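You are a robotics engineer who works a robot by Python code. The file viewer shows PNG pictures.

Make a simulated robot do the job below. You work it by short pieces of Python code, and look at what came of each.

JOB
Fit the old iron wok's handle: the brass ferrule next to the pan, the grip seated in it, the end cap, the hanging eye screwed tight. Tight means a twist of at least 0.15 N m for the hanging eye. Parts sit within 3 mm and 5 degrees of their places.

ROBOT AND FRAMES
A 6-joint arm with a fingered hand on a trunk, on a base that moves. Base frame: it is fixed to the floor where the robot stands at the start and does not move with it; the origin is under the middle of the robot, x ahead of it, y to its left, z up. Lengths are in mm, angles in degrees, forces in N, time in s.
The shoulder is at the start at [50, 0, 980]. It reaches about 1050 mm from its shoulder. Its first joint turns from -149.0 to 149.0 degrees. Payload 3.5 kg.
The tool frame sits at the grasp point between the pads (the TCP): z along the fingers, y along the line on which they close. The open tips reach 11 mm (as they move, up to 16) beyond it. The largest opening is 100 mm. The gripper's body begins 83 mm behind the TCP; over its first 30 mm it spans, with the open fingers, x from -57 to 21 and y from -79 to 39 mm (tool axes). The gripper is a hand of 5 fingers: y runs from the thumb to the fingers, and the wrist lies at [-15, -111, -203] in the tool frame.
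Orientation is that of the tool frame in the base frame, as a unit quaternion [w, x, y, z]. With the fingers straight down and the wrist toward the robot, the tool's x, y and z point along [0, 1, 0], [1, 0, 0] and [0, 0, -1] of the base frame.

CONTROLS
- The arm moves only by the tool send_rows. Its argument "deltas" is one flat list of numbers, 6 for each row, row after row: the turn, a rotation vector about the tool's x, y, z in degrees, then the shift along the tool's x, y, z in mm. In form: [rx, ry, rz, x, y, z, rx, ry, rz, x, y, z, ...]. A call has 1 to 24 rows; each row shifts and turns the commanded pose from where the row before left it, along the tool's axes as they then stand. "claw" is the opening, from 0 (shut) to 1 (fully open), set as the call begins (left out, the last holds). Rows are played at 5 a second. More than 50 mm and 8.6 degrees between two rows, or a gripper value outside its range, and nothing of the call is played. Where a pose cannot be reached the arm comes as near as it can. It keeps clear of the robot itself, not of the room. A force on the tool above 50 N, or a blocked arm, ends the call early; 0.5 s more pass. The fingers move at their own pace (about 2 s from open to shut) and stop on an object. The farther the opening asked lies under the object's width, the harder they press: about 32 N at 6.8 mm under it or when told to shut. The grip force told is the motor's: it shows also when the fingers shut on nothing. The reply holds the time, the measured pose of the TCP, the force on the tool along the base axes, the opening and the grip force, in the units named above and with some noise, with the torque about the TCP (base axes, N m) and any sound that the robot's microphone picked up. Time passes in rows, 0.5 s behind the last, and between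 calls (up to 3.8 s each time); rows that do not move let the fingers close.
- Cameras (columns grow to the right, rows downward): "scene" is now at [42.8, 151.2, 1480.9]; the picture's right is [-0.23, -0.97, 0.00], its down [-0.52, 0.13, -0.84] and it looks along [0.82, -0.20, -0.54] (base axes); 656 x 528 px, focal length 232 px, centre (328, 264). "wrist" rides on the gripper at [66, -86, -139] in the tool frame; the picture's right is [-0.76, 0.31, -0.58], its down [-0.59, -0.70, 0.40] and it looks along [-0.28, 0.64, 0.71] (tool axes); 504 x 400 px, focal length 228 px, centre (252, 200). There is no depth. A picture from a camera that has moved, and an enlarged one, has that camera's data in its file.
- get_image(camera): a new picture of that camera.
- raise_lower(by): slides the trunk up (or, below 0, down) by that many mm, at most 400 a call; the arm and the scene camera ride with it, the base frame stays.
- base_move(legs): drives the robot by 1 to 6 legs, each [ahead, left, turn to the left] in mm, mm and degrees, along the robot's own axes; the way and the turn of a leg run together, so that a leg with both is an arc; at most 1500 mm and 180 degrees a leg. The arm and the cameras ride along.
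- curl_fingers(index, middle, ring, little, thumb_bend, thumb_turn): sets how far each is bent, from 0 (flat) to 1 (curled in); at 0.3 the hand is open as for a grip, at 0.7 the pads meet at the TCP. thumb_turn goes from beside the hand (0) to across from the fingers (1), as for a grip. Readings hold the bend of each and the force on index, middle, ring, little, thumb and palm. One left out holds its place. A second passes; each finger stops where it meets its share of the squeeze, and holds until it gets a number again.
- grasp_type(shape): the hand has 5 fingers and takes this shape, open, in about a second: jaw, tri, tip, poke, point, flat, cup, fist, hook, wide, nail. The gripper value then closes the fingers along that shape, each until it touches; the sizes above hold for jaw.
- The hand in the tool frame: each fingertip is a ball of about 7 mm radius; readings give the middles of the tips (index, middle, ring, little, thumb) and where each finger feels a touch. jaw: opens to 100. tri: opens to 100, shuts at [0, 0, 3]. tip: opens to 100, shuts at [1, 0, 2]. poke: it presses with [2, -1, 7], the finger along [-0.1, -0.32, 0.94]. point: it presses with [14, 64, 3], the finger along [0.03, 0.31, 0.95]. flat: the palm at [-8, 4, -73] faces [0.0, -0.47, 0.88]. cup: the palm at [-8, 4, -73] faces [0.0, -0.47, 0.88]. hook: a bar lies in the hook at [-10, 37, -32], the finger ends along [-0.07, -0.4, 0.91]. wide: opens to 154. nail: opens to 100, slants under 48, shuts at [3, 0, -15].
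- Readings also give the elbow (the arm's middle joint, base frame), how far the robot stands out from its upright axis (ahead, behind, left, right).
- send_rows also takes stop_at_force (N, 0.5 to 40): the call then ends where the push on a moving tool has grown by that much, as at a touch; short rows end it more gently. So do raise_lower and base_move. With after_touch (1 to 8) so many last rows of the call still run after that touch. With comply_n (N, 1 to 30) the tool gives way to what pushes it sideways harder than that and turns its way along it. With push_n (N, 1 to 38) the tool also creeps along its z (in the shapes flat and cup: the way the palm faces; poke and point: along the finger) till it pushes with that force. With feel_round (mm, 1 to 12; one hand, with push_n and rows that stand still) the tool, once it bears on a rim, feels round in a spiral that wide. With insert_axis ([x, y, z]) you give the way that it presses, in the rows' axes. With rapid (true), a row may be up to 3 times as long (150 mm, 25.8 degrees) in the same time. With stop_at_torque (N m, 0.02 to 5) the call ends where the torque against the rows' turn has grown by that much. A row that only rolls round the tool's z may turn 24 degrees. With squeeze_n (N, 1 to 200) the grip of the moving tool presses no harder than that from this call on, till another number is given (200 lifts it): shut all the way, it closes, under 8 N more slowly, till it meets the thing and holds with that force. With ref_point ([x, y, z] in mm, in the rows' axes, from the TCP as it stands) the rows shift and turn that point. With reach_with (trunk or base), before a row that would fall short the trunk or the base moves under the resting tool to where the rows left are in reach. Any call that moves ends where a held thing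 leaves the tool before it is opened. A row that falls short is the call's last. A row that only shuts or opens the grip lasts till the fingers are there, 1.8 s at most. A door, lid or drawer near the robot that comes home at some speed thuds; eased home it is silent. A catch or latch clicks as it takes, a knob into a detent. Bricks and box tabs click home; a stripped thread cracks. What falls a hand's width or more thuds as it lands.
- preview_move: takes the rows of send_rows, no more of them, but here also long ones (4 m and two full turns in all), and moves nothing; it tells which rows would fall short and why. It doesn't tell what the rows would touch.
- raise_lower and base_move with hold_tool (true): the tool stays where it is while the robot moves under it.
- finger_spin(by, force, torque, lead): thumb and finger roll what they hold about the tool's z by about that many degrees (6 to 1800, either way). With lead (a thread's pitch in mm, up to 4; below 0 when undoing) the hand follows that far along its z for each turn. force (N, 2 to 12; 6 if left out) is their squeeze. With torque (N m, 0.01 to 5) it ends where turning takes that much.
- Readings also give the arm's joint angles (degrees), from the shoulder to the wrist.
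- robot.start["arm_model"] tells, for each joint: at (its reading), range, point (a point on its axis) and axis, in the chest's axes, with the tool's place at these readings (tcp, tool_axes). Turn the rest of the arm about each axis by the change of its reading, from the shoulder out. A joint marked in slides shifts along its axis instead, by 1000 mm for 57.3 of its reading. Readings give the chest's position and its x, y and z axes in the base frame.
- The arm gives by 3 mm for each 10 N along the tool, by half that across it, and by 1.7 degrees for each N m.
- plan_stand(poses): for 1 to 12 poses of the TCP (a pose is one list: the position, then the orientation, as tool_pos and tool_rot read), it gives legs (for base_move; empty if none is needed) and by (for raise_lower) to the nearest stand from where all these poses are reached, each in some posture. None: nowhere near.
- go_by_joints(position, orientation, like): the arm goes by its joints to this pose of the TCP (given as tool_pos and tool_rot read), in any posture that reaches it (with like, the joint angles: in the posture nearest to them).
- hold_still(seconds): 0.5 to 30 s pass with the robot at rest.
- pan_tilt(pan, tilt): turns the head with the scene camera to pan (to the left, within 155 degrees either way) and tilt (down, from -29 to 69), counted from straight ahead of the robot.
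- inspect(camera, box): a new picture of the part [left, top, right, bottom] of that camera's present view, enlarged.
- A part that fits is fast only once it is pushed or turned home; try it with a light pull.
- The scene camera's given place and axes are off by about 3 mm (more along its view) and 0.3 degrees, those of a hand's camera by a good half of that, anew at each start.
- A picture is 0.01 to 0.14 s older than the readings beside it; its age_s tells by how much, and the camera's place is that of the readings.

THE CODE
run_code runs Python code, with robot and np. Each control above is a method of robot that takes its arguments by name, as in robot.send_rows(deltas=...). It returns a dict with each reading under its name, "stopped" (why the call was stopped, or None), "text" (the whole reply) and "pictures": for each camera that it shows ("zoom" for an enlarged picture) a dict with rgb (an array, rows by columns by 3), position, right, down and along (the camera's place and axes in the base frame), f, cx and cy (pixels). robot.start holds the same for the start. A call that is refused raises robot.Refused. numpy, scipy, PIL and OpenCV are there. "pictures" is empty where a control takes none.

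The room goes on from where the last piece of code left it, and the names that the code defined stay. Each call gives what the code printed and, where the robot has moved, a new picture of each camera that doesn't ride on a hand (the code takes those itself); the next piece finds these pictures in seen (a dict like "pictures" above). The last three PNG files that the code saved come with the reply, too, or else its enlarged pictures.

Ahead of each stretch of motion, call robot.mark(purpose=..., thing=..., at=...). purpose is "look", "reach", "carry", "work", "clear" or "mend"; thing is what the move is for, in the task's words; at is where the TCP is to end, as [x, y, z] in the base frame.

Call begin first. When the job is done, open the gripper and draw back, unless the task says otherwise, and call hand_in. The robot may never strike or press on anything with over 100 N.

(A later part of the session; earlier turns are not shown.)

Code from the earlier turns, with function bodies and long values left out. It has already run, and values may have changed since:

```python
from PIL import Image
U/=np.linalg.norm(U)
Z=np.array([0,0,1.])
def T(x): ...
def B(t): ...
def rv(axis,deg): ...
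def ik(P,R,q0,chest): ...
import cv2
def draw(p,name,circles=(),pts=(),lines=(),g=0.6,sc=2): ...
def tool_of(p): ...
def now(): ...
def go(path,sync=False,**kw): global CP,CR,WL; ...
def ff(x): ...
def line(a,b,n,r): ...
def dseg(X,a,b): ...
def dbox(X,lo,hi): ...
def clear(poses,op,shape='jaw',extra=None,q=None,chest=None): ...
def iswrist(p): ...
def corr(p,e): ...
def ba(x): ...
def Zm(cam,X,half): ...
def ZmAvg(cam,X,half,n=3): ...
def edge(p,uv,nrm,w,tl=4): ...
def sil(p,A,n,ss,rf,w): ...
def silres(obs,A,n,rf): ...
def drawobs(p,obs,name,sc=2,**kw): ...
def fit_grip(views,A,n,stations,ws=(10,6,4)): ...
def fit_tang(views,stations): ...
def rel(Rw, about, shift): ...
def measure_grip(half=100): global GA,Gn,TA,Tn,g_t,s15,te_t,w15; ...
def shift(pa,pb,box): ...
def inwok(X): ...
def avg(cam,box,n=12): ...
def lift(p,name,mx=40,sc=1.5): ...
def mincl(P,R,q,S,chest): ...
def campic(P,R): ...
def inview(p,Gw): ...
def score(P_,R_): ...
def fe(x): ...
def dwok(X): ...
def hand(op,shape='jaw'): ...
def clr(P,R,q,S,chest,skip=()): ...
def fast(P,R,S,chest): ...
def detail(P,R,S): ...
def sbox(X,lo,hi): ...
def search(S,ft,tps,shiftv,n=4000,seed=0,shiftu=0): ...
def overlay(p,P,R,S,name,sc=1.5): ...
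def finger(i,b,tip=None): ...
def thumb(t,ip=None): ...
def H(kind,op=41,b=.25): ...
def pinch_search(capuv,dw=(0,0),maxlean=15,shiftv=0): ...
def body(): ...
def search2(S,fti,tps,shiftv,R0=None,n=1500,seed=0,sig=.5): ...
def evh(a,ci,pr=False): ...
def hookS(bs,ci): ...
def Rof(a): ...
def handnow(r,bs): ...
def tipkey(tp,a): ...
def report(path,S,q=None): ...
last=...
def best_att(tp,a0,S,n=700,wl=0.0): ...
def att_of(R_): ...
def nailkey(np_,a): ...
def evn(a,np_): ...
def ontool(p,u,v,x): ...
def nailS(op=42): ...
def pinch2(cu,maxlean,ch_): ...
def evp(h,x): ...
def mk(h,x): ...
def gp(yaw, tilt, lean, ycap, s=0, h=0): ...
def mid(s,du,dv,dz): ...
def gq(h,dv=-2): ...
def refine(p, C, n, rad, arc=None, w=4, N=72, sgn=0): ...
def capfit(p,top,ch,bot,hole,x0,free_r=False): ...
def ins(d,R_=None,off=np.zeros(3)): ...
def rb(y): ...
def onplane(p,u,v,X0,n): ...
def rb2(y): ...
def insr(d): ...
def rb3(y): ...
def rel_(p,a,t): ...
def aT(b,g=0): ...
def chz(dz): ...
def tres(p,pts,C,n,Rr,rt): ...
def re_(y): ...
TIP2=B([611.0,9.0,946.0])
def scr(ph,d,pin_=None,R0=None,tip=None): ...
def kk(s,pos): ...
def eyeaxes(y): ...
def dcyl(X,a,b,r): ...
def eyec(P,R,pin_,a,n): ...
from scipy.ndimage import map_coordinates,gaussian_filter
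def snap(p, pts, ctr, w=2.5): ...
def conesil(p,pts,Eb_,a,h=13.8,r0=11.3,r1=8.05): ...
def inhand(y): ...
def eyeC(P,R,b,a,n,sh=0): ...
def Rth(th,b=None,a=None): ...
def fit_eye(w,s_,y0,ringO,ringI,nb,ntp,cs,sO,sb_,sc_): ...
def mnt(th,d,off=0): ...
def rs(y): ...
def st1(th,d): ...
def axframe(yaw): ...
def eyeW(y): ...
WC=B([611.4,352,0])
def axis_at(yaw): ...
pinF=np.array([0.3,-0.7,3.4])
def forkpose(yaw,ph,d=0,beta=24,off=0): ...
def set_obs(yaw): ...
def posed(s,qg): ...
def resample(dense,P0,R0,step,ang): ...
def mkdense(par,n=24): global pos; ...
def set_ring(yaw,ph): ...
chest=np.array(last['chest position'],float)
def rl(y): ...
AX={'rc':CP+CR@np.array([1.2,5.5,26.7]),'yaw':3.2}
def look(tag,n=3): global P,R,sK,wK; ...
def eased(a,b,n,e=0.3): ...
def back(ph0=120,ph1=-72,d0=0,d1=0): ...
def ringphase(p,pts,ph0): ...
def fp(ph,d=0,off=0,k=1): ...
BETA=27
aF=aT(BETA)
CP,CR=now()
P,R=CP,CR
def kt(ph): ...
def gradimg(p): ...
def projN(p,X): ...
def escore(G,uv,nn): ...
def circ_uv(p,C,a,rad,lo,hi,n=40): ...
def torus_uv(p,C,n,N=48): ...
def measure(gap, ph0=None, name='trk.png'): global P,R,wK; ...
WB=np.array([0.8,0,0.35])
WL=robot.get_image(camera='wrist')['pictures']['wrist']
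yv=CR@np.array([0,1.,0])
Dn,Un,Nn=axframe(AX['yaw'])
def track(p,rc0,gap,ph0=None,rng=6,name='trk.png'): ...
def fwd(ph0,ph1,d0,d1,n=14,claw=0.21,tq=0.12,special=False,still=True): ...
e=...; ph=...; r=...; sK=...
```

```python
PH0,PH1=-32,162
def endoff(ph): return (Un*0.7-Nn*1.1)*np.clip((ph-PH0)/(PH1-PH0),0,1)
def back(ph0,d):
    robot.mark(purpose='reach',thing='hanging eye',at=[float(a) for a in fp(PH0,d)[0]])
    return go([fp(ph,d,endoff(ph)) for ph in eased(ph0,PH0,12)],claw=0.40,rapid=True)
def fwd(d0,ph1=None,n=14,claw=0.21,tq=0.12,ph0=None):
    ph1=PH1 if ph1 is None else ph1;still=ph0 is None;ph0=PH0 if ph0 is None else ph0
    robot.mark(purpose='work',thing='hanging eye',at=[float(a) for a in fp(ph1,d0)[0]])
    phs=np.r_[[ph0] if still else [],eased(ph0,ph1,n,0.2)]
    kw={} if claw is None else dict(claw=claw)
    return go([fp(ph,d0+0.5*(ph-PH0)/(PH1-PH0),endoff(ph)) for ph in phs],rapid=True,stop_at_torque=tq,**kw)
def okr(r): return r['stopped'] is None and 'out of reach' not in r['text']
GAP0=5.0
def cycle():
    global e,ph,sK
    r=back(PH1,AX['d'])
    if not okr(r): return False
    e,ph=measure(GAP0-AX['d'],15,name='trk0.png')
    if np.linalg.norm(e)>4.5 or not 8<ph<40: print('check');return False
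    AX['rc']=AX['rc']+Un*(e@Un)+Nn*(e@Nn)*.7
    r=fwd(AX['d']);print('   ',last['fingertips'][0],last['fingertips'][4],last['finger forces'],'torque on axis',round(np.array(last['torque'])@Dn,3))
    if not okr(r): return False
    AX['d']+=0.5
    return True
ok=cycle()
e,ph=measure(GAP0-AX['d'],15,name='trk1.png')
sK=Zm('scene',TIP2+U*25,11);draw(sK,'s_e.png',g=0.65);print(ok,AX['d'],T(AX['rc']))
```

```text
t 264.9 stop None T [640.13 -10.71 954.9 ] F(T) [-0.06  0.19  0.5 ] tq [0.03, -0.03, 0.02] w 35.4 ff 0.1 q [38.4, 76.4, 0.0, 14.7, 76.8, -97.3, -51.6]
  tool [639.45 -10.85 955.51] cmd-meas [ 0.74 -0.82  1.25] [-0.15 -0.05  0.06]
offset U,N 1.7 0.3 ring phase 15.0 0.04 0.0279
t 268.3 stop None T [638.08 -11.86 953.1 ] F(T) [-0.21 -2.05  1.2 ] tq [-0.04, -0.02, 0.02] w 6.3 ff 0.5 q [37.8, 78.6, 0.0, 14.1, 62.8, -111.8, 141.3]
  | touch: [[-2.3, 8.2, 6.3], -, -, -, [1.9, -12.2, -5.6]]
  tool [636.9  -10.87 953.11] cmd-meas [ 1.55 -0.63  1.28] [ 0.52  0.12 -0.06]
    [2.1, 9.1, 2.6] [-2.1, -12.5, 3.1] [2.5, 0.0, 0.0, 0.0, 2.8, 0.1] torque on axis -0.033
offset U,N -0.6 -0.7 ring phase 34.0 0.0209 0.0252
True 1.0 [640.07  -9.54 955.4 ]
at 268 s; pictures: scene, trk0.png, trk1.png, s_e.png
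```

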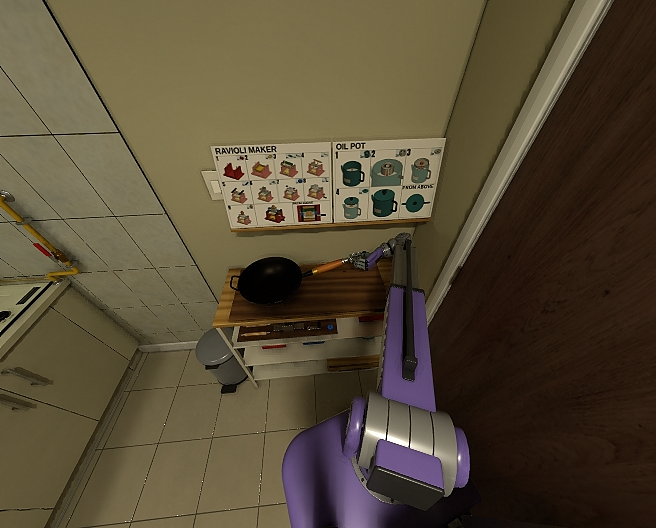

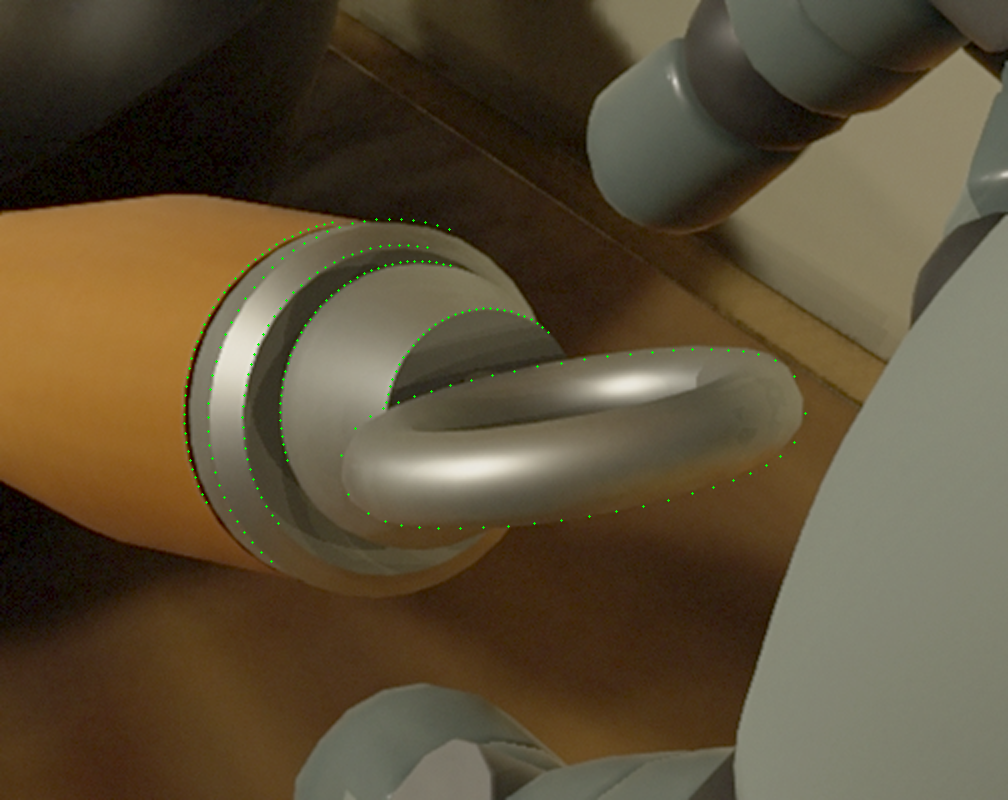

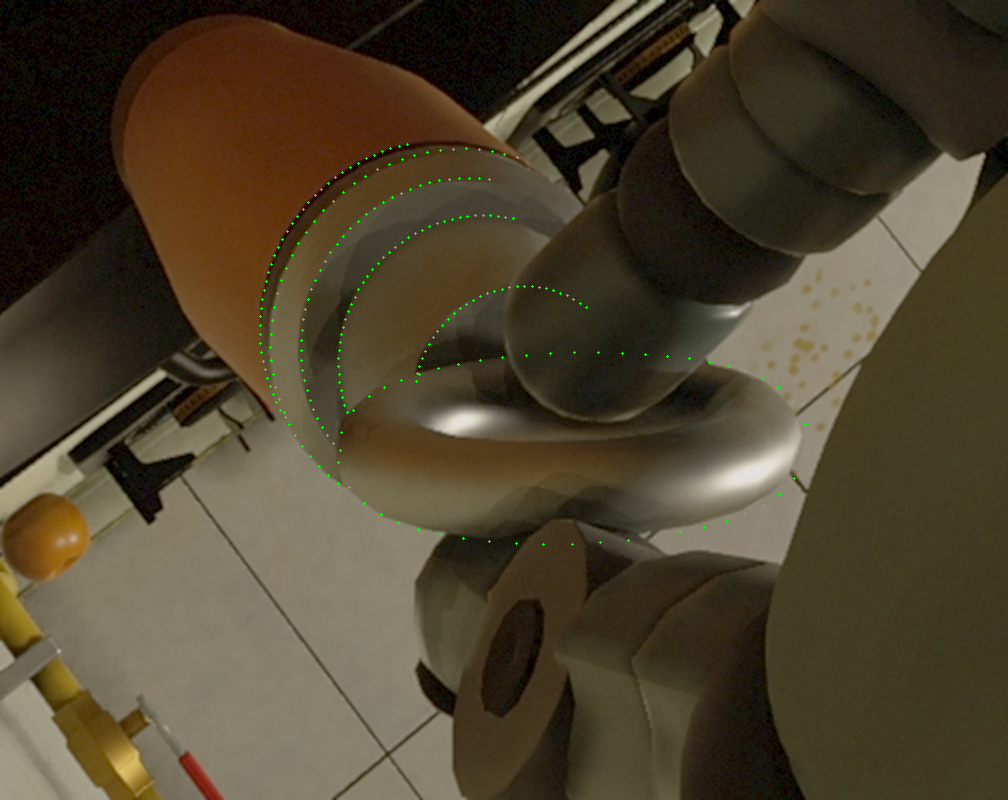

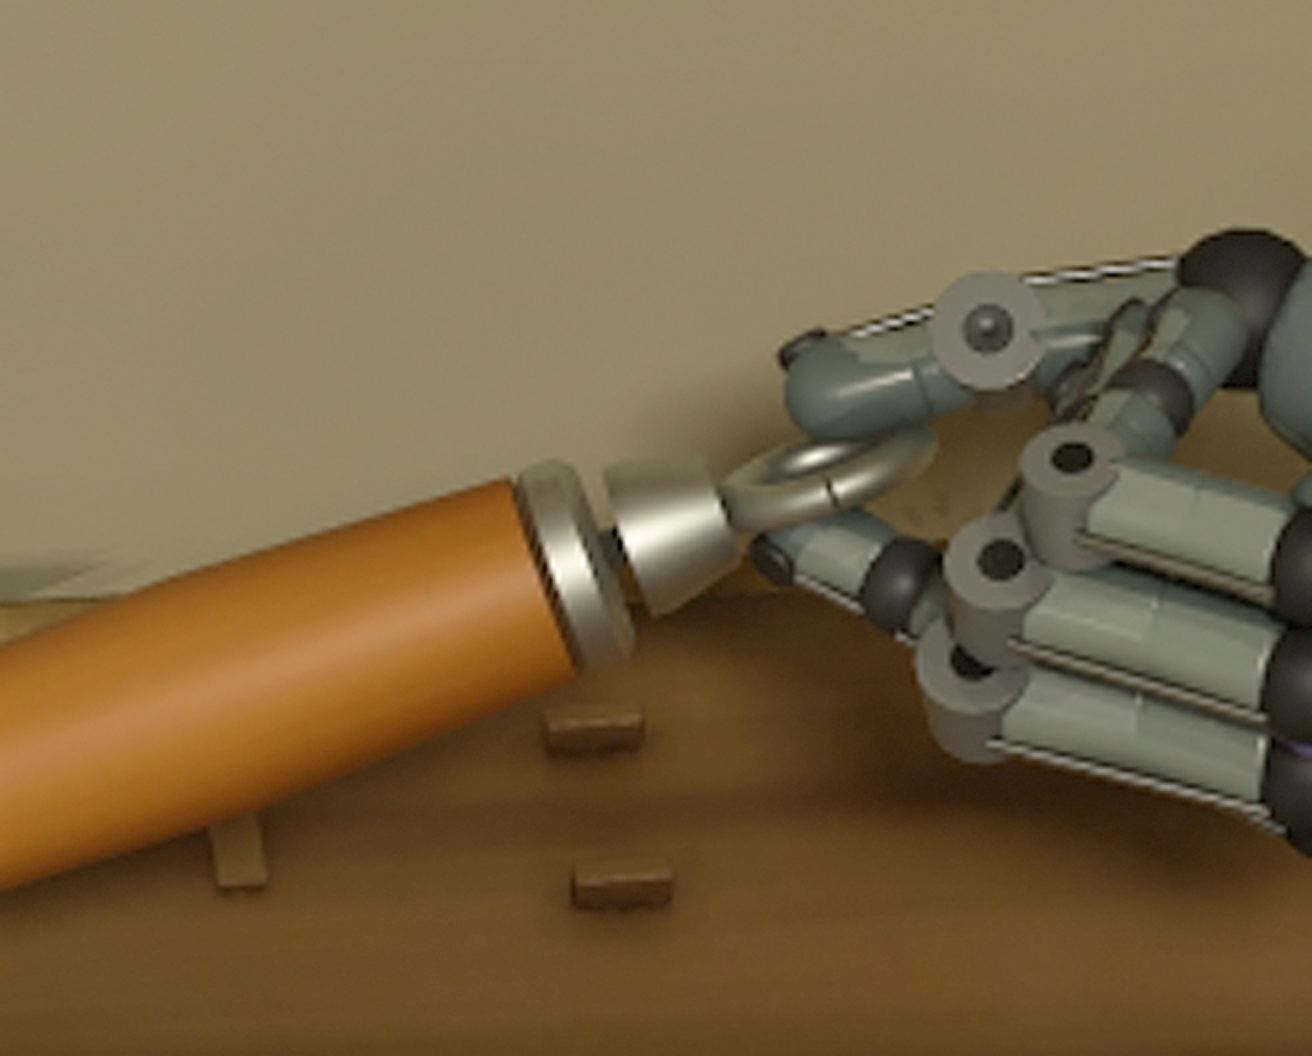

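```python
def back(ph0,d):
    robot.mark(purpose='reach',thing='hanging eye',at=[float(a) for a in fp(PH0,d)[0]])
    ft=np.array(last['fingertips']);pre=[ph0] if ft[0,1]-ft[4,1]<30 else []
    return go([fp(ph,d,endoff(ph)) for ph in np.r_[pre,eased(ph0,PH0,12)]],claw=0.40,rapid=True)
def cycle(claw=0.23):
    global e,ph,sK
    r=back(PH1,AX['d'])
    if not okr(r): return False
    e,ph=measure(GAP0-AX['d'],25,name='trk0.png')
    if np.linalg.norm(e)>4.5 or not 6<ph<60: print('check');return False
    AX['rc']=AX['rc']+Un*(e@Un-0.6)+Nn*(e@Nn)*.6
    r=fwd(AX['d'],claw=claw);print('   ',last['fingertips'][0],last['fingertips'][4],last['finger forces'],'torque on axis',round(np.array(last['torque'])@Dn,3))
    if not okr(r): return False
    AX['d']+=0.5
    return True
for i in range(3):
    ok=cycle()
    if not ok: break
e,ph=measure(GAP0-AX['d'],25,name='trk1.png')
sK=Zm('scene',TIP2+U*25,11);draw(sK,'s_e.png',g=0.65);print(ok,AX['d'],T(AX['rc']))
```

```text
t 276.2 stop None T [641.59 -10.37 954.9 ] F(T) [-0.26  0.86 -0.4 ] tq [-0.01, 0.0, 0.02] w 32.1 ff 0.1 q [38.3, 76.4, 0.0, 14.8, 76.8, -97.2, -51.5]
  tool [641.35 -10.17 955.52] cmd-meas [ 0.49 -0.83  1.29] [-0.13 -0.22  0.04]
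offset U,N 1.0 0.3 ring phase 34.0 0.0374 0.0283
t 281.4 stop None T [639.49  -9.65 953.3 ] F(T) [ 0.32 -1.05  2.9 ] tq [-0.05, -0.03, -0.02] w 9.9 ff 0.8 q [37.6, 78.6, 0.0, 14.0, 62.8, -111.6, 141.4]
  | touch: [[-1.6, 9.1, 4.9], -, -, -, [2.8, -13.3, -4.7]]
  tool [637.46  -9.43 953.9 ] cmd-meas [ 1.35 -1.51  0.5 ] [ 0.35  0.01 -0.01]
    [0.1, 12.6, 3.2] [-1.7, -13.3, 2.0] [1.6, 0.1, 0.1, 0.0, 2.4, 0.0] torque on axis -0.032
t 285.7 stop None T [643.37  -8.67 954.5 ] F(T) [0.4  0.75 0.  ] tq [-0.01, 0.0, 0.01] w 39.0 ff 0.0 q [38.3, 76.4, 0.0, 14.8, 76.8, -97.0, -51.4]
  tool [642.41  -9.69 955.38] cmd-meas [-0.21 -0.75  1.44] [-0.11 -0.05 -0.11]
offset U,N 2.0 -0.0 ring phase 29.0 0.0381 0.025
t 289.1 stop None T [639.21  -8.06 952.4 ] F(T) [ 0.35 -1.15  1.3 ] tq [-0.06, -0.01, -0.01] w 10.4 ff 0.3 q [37.6, 78.6, 0.0, 14.1, 63.1, -111.2, 141.5]
  | touch: [[-1.9, 7.8, 5.1], -, -, -, [2.4, -14.3, -5.3]]
  tool [640.01  -8.61 953.71] cmd-meas [ 0.15 -1.74  0.54] [-0.1  -0.05 -0.05]
    [1.9, 8.9, 2.5] [-1.4, -15.5, 4.1] [1.7, 0.0, 0.0, 0.0, 2.9, 0.1] torque on axis -0.019
t 293.0 stop None T [642.98  -9.1  954.3 ] F(T) [-0.77 -0.55  0.3 ] tq [0.01, 0.0, 0.02] w 41.4 ff 0.0 q [38.2, 76.5, 0.0, 14.9, 76.8, -97.0, -51.5]
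  tool [643.2   -9.32 956.03] cmd-meas [ 0.35 -0.54  0.63] [-0.05 -0.01  0.04]
offset U,N 1.8 -0.2 ring phase 29.0 0.0381 0.0238
t 296.5 stop None T [638.84  -7.55 952.2 ] F(T) [ 1.01 -1.26  1.8 ] tq [-0.03, -0.04, 0.0] w 13.5 ff 0.9 q [37.6, 78.5, 0.0, 14.1, 63.1, -111.1, 141.3]
  | touch: [[-3.6, 8.5, 4.5], -, -, -, [3.0, -13.8, -2.9]]
  tool [640.01  -7.88 952.56] cmd-meas [ 1.32 -1.94  1.42] [0.   0.13 0.11]
    [0.3, 12.9, 3.2] [-1.3, -16.2, 1.9] [1.1, 0.0, 0.0, 0.1, 2.2, 0.0] torque on axis -0.043
offset U,N 0.5 0.1 ring phase 26.0 0.0264 0.0309
True 2.5 [643.06  -9.29 955.46]
at 296 s; pictures: scene, trk0.png, trk1.png, s_e.png
```

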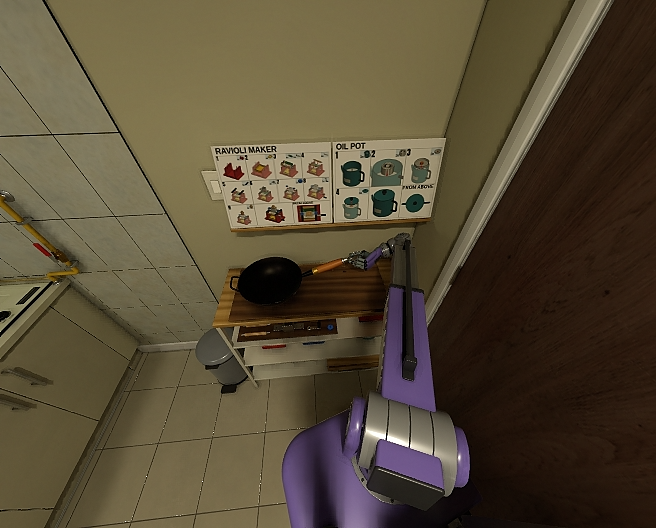

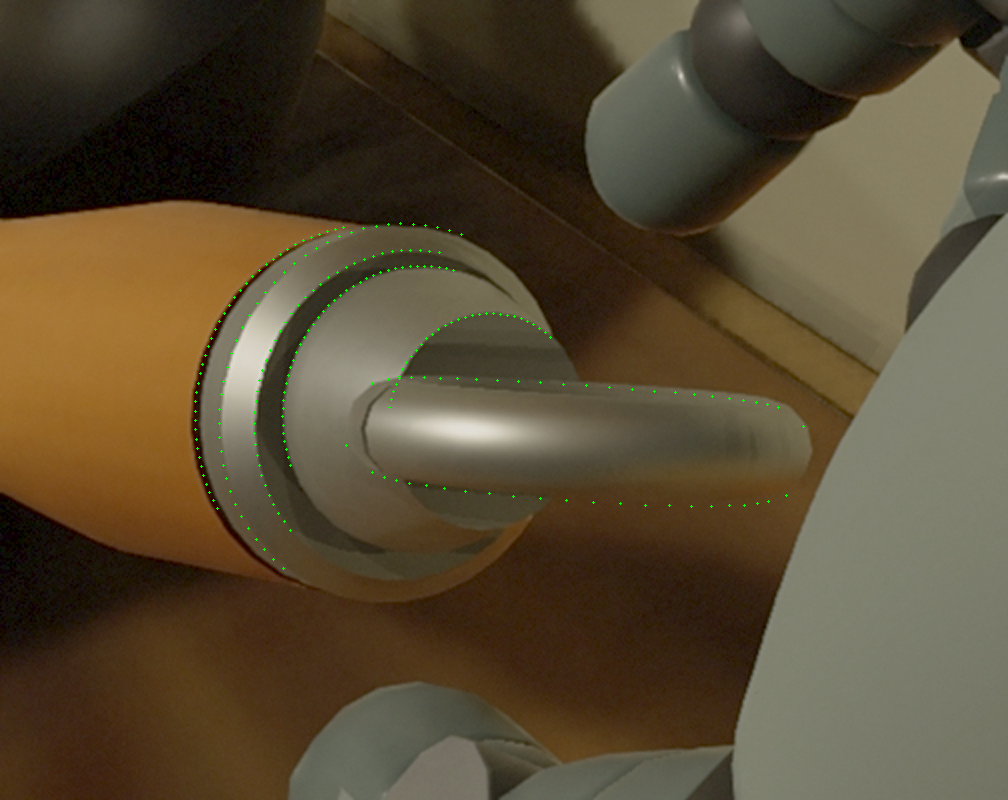

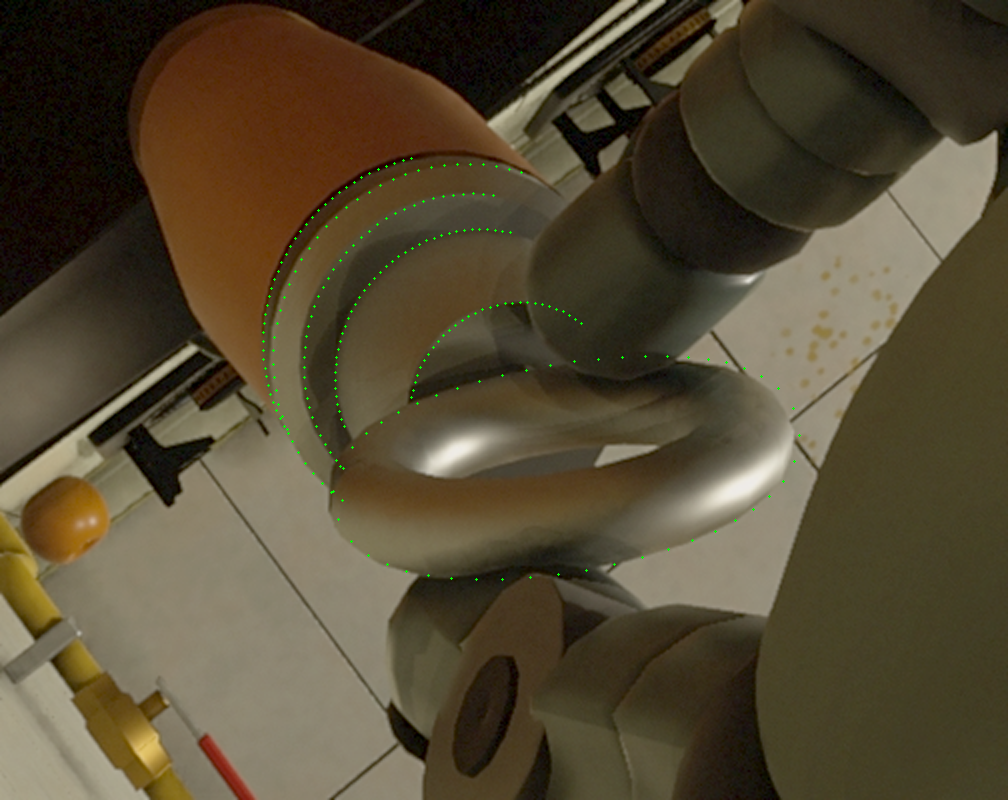

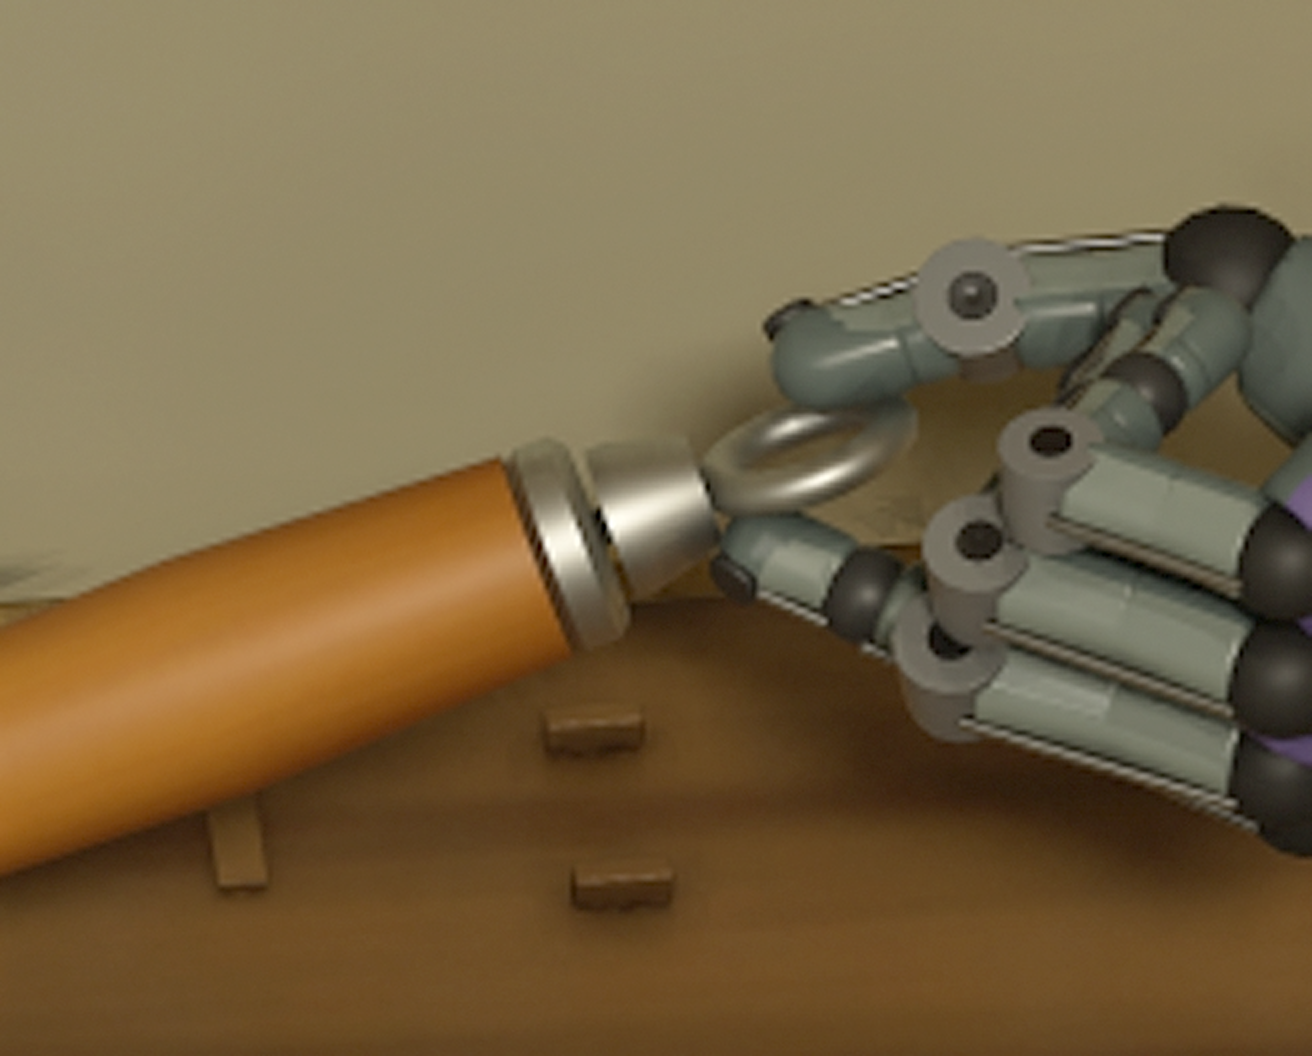

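```python
def cycle(claw=0.24,bias=2.0,n=14):
    global e,ph,sK
    r=back(PH1,AX['d'])
    if not okr(r): return False
    e,ph=measure(max(0.2,GAP0-AX['d']),25,name='trk0.png')
    if np.linalg.norm(e)>4.5 or not 6<ph<60: print('check');return False
    AX['rc']=AX['rc']+Un*(e@Un-bias)+Nn*(e@Nn)*.6
    r=fwd(AX['d'],claw=claw,n=n);print('   ',last['fingertips'][0],last['fingertips'][4],last['finger forces'],'torque on axis',round(np.array(last['torque'])@Dn,3))
    if not okr(r): return False
    AX['d']+=0.5
    return True
q=last['joint angles'];mn=99
for ph_ in range(160,-33,-16):
    P_,R_=fp(ph_,AX['d']);q,_=ik(P_,R_,q,chest);mn=min(mn,clr(P_,R_,q,H('tip',40),chest)['ledge'])
print('ledge',mn)
for i in range(3):
    ok=cycle()
    if not ok: break
e,ph=measure(GAP0-AX['d'],25,name='trk1.png')
sK=Zm('scene',TIP2+U*25,11);draw(sK,'s_e.png',g=0.65);print(ok,AX['d'],T(AX['rc']))
```

```text
ledge 15.982398821850893
t 300.8 stop None T [644.05  -6.79 954.2 ] F(T) [ 0.18 -0.26 -0.2 ] tq [0.0, -0.05, -0.03] w 38.2 ff 0.0 q [38.0, 76.4, 0.0, 14.9, 77.0, -97.0, -51.4]
  tool [644.67  -7.08 955.34] cmd-meas [ 0.05 -2.25  1.05] [-0.09 -0.25  0.14]
offset U,N 1.6 -0.7 ring phase 27.0 0.0384 0.0249
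t 304.6 stop None T [640.64  -6.58 951.9 ] F(T) [-0.36 -0.53  1.8 ] tq [-0.01, -0.01, -0.01] w 22.3 ff 0.1 q [37.5, 78.4, 0.0, 14.1, 63.4, -111.1, 141.4]
  | touch: [-, -, -, -, [6.5, -20.6, 5.5]]
  tool [639.44  -6.02 951.91] cmd-meas [ 1.45 -3.49  1.52] [-0.16  0.39  0.06]
    [0.2, 19.4, 4.8] [-0.2, -19.4, 2.5] [0.0, 0.0, 0.1, 0.0, 0.9, 0.0] torque on axis -0.008
t 308.1 stop None T [645.27  -7.04 953.5 ] F(T) [-0.07 -0.44 -0.3 ] tq [0.02, -0.02, 0.0] w 41.8 ff 0.1 q [38.0, 76.4, 0.0, 14.9, 77.0, -96.9, -51.7]
  tool [643.94  -6.66 954.73] cmd-meas [ 0.35 -2.35  1.12] [-0.05  0.13  0.35]
offset U,N -4.8 -2.8 ring phase 51.0 0.0116 0.0092
check
offset U,N -4.6 -2.9 ring phase 51.0 0.0119 0.0096
False 3.0 [642.67  -9.45 955.06]
at 308 s; pictures: scene, trk0.png, trk1.png, s_e.png
```

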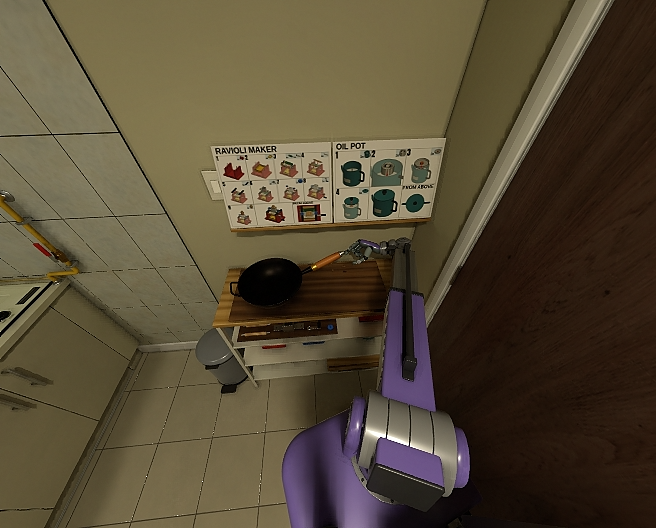

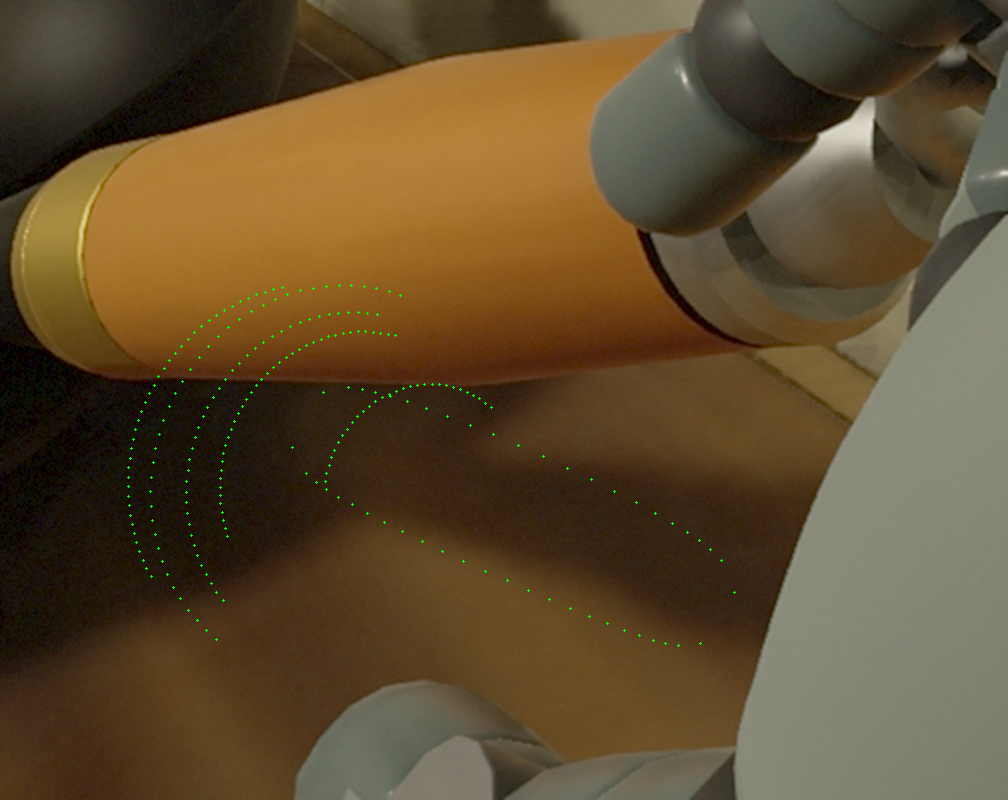

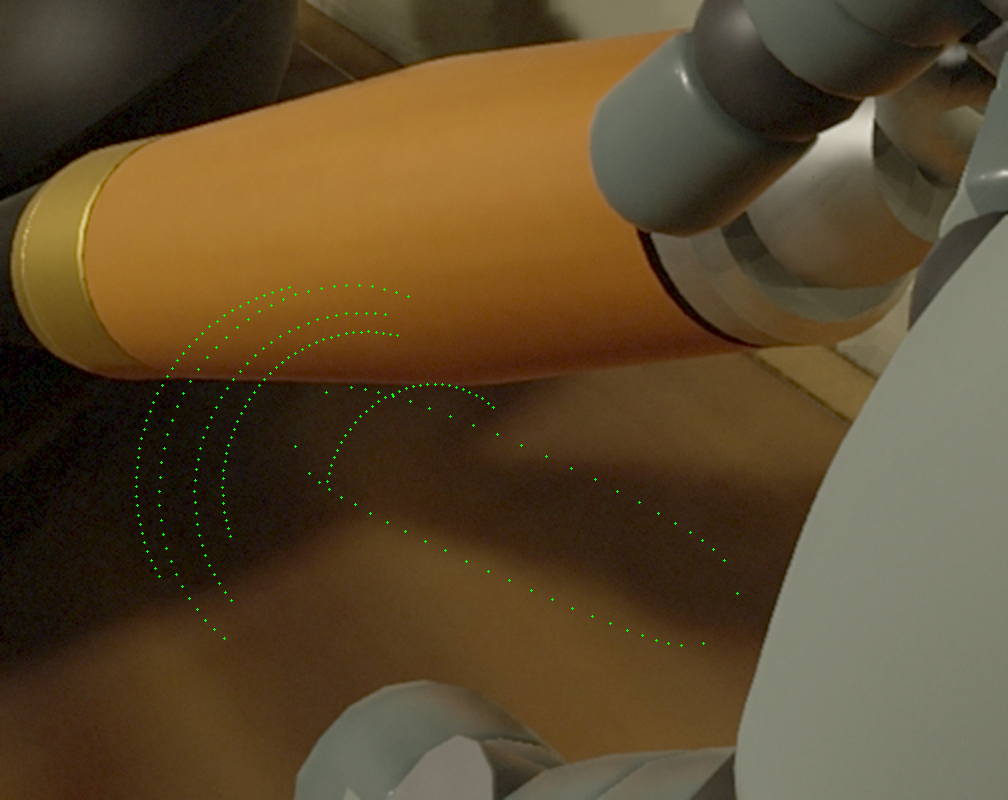

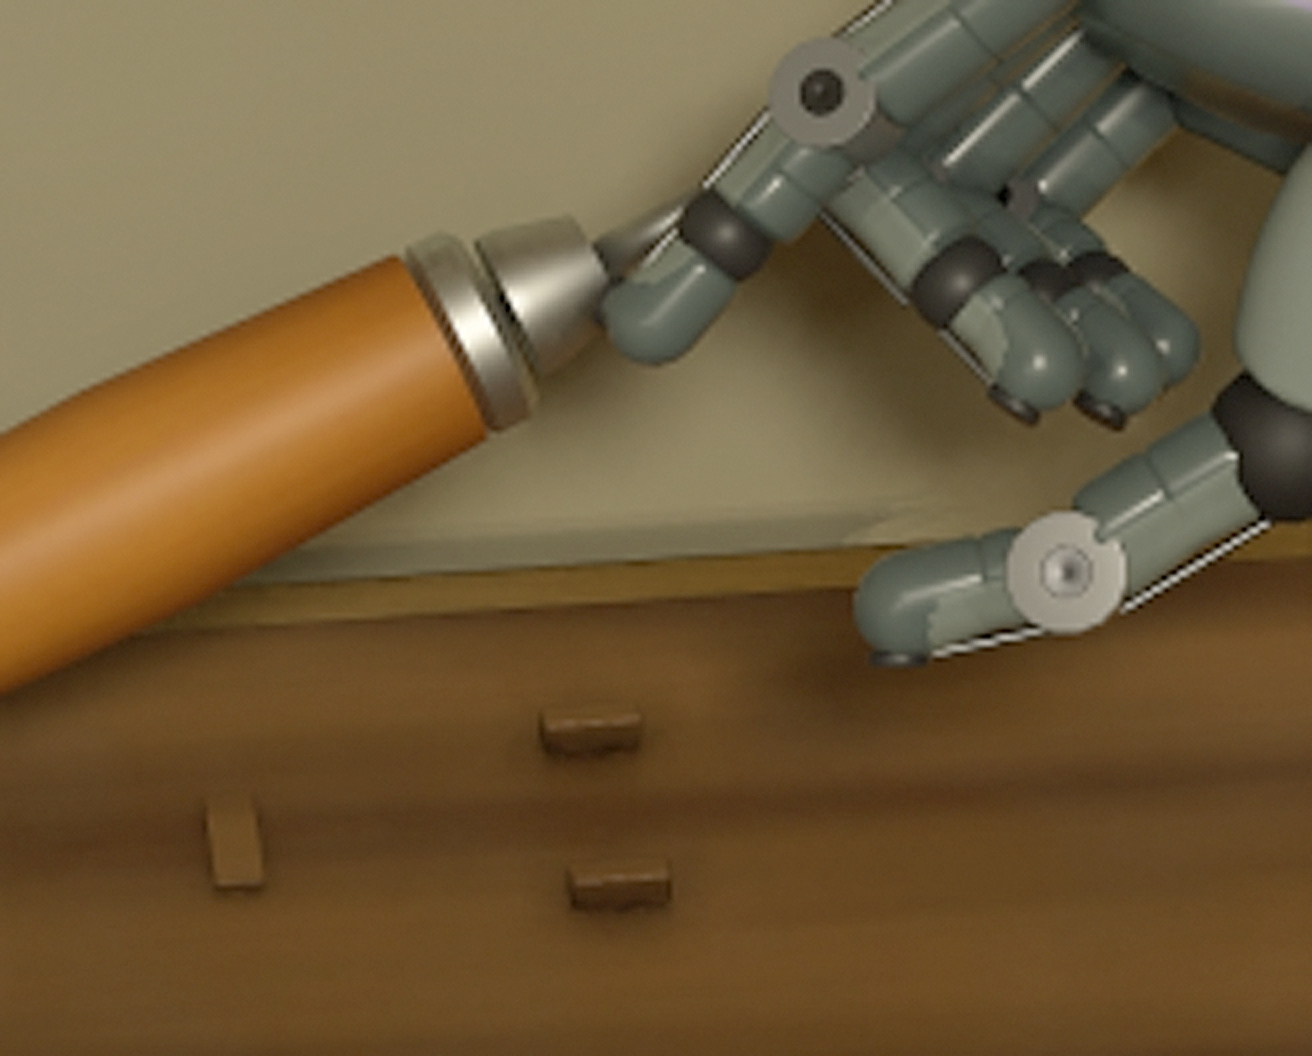

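```python
P,R=now()
s72=Zm('scene',B([625,220,900]),78)
draw(s72,'s72.png',g=0.55,sc=2,circles=[(B([611.4,352,892]),Z,140)])
s73=ZmAvg('scene',B([688,20,950]),11,3);w73=ZmAvg('wrist',B([685,25,948]),60,2)
def hyp(yaw,gap=2.2):
    Dq,Uq,Nq=axframe(yaw);rc=WC+rv(Z,yaw-4.7)@(B([641,-9.5+2.5*.95,955.4-2.5*.31])-WC);b=rc+Dq*28.8
    return [(b,Dq,11.3),(b+Dq*(gap+2.3),Dq,15.3),(rc,np.cross(Dq,rv(Dq,48)@Uq),13.06)]
draw(s73,'s73.png',g=0.65,circles=hyp(12));draw(w73,'w73.png',g=0.55,circles=hyp(12))
```

```text
at 308 s; pictures: s72.png, s73.png, w73.png
```

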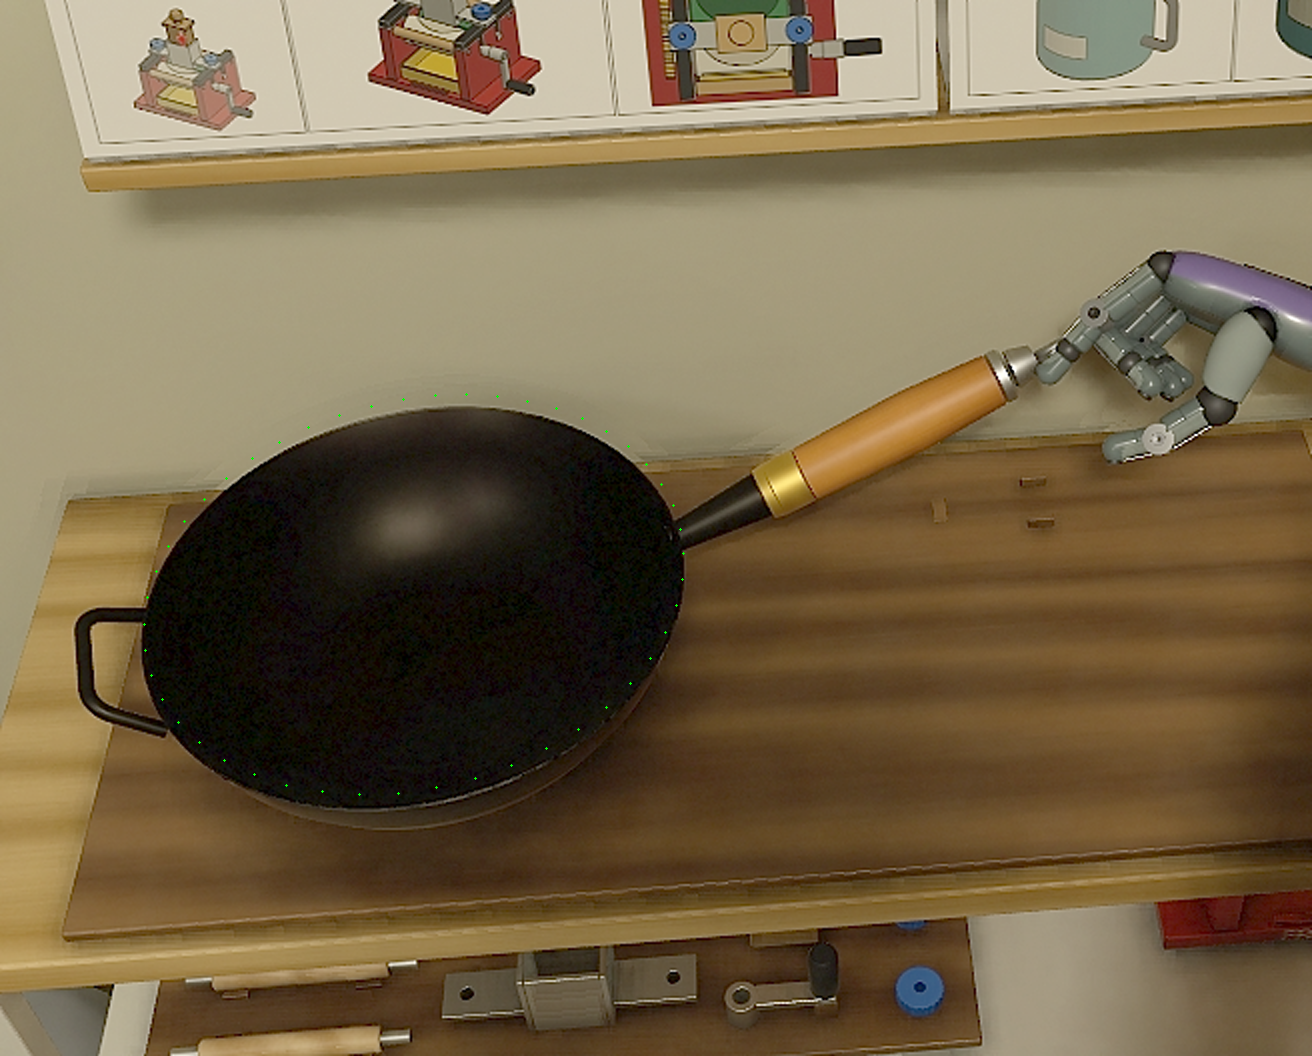

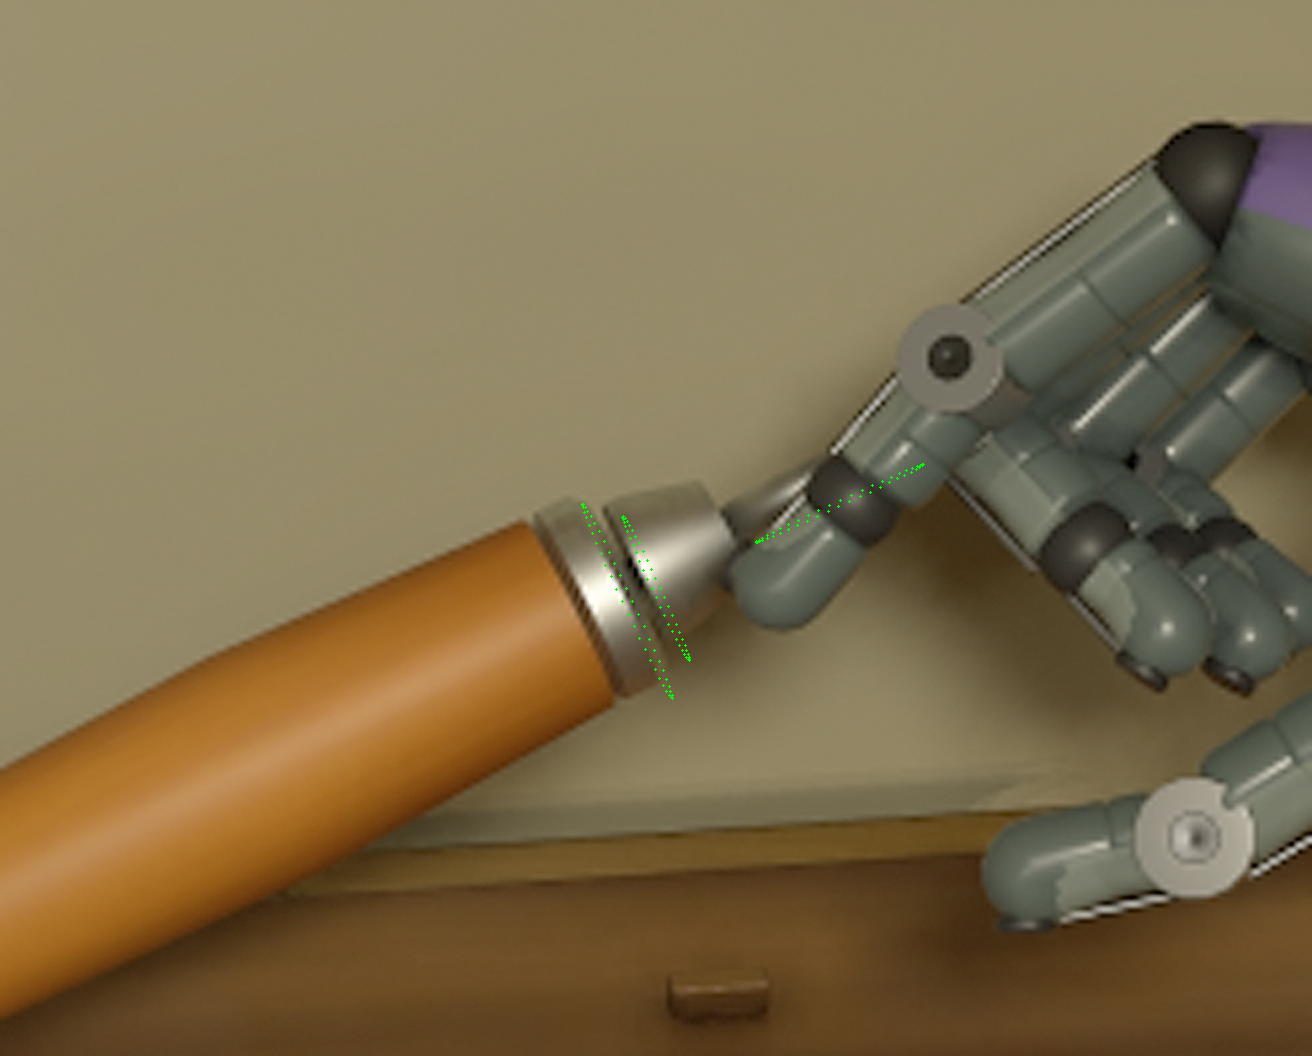

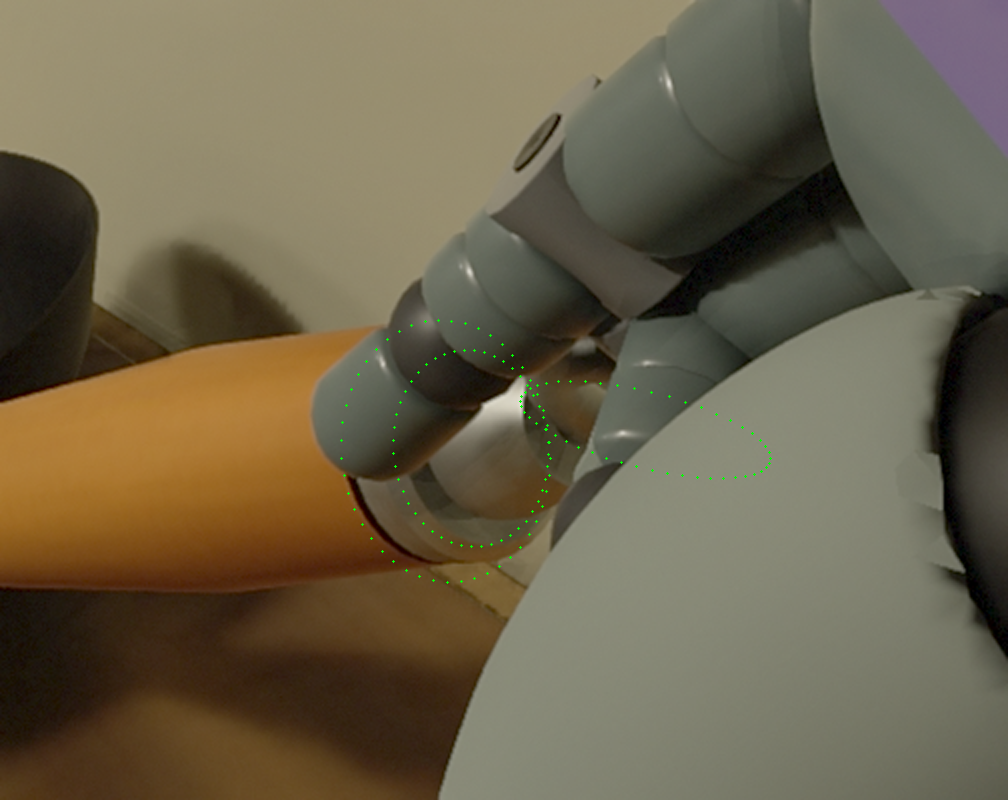

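```python
import inspect as _i
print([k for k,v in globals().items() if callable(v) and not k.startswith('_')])
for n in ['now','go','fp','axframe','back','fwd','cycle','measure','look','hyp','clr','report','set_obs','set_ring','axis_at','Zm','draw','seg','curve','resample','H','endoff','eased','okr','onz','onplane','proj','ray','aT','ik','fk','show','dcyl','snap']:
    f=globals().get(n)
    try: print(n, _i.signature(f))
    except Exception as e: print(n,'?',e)
print(AX, GAP0, BETA, aF, pinF, PH0, PH1)
print(now())
```

```text
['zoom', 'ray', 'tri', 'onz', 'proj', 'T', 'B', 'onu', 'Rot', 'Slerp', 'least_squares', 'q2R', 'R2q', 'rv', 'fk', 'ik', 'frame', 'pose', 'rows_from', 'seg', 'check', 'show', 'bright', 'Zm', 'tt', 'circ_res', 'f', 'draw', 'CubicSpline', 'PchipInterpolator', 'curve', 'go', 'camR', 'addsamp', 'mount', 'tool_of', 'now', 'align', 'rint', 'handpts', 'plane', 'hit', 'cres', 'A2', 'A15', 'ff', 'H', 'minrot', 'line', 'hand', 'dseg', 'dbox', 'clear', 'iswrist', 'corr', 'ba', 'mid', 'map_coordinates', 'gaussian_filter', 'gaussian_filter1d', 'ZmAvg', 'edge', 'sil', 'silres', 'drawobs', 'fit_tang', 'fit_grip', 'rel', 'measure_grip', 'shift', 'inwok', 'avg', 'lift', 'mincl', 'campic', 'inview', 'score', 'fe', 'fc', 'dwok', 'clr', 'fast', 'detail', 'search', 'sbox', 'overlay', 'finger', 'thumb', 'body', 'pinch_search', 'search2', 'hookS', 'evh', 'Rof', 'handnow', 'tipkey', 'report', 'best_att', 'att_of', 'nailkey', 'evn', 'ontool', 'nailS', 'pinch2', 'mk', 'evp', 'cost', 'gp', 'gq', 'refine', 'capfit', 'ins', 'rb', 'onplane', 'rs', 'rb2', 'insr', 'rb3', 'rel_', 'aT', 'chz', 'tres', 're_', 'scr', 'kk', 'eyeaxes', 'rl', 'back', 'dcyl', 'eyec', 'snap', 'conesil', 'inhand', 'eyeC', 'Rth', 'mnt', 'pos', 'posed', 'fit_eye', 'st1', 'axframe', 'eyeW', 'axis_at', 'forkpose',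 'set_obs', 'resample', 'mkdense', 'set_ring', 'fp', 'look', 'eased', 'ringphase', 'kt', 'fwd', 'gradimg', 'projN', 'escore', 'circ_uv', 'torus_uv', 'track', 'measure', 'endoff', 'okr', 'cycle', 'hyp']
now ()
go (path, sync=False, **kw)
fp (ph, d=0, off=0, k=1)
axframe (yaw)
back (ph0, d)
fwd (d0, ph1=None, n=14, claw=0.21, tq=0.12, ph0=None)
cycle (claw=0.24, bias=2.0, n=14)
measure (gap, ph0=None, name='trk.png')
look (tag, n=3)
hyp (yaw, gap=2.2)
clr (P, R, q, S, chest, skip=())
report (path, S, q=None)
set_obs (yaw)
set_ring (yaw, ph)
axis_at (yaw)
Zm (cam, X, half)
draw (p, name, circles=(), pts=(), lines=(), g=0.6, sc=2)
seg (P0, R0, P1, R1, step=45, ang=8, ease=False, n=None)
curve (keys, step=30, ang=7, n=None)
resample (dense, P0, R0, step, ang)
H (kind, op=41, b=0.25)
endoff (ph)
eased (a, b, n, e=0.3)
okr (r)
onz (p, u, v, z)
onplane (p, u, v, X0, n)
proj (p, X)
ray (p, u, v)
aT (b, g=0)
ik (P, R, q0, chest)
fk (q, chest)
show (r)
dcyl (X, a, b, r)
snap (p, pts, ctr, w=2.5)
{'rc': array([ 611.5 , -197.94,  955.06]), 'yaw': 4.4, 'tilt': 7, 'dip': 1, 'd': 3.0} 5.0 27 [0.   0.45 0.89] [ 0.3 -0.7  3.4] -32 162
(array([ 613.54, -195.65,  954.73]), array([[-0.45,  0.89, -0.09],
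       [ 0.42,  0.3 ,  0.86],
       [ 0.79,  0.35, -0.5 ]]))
at 308 s; pictures: none, as the robot has not moved
```

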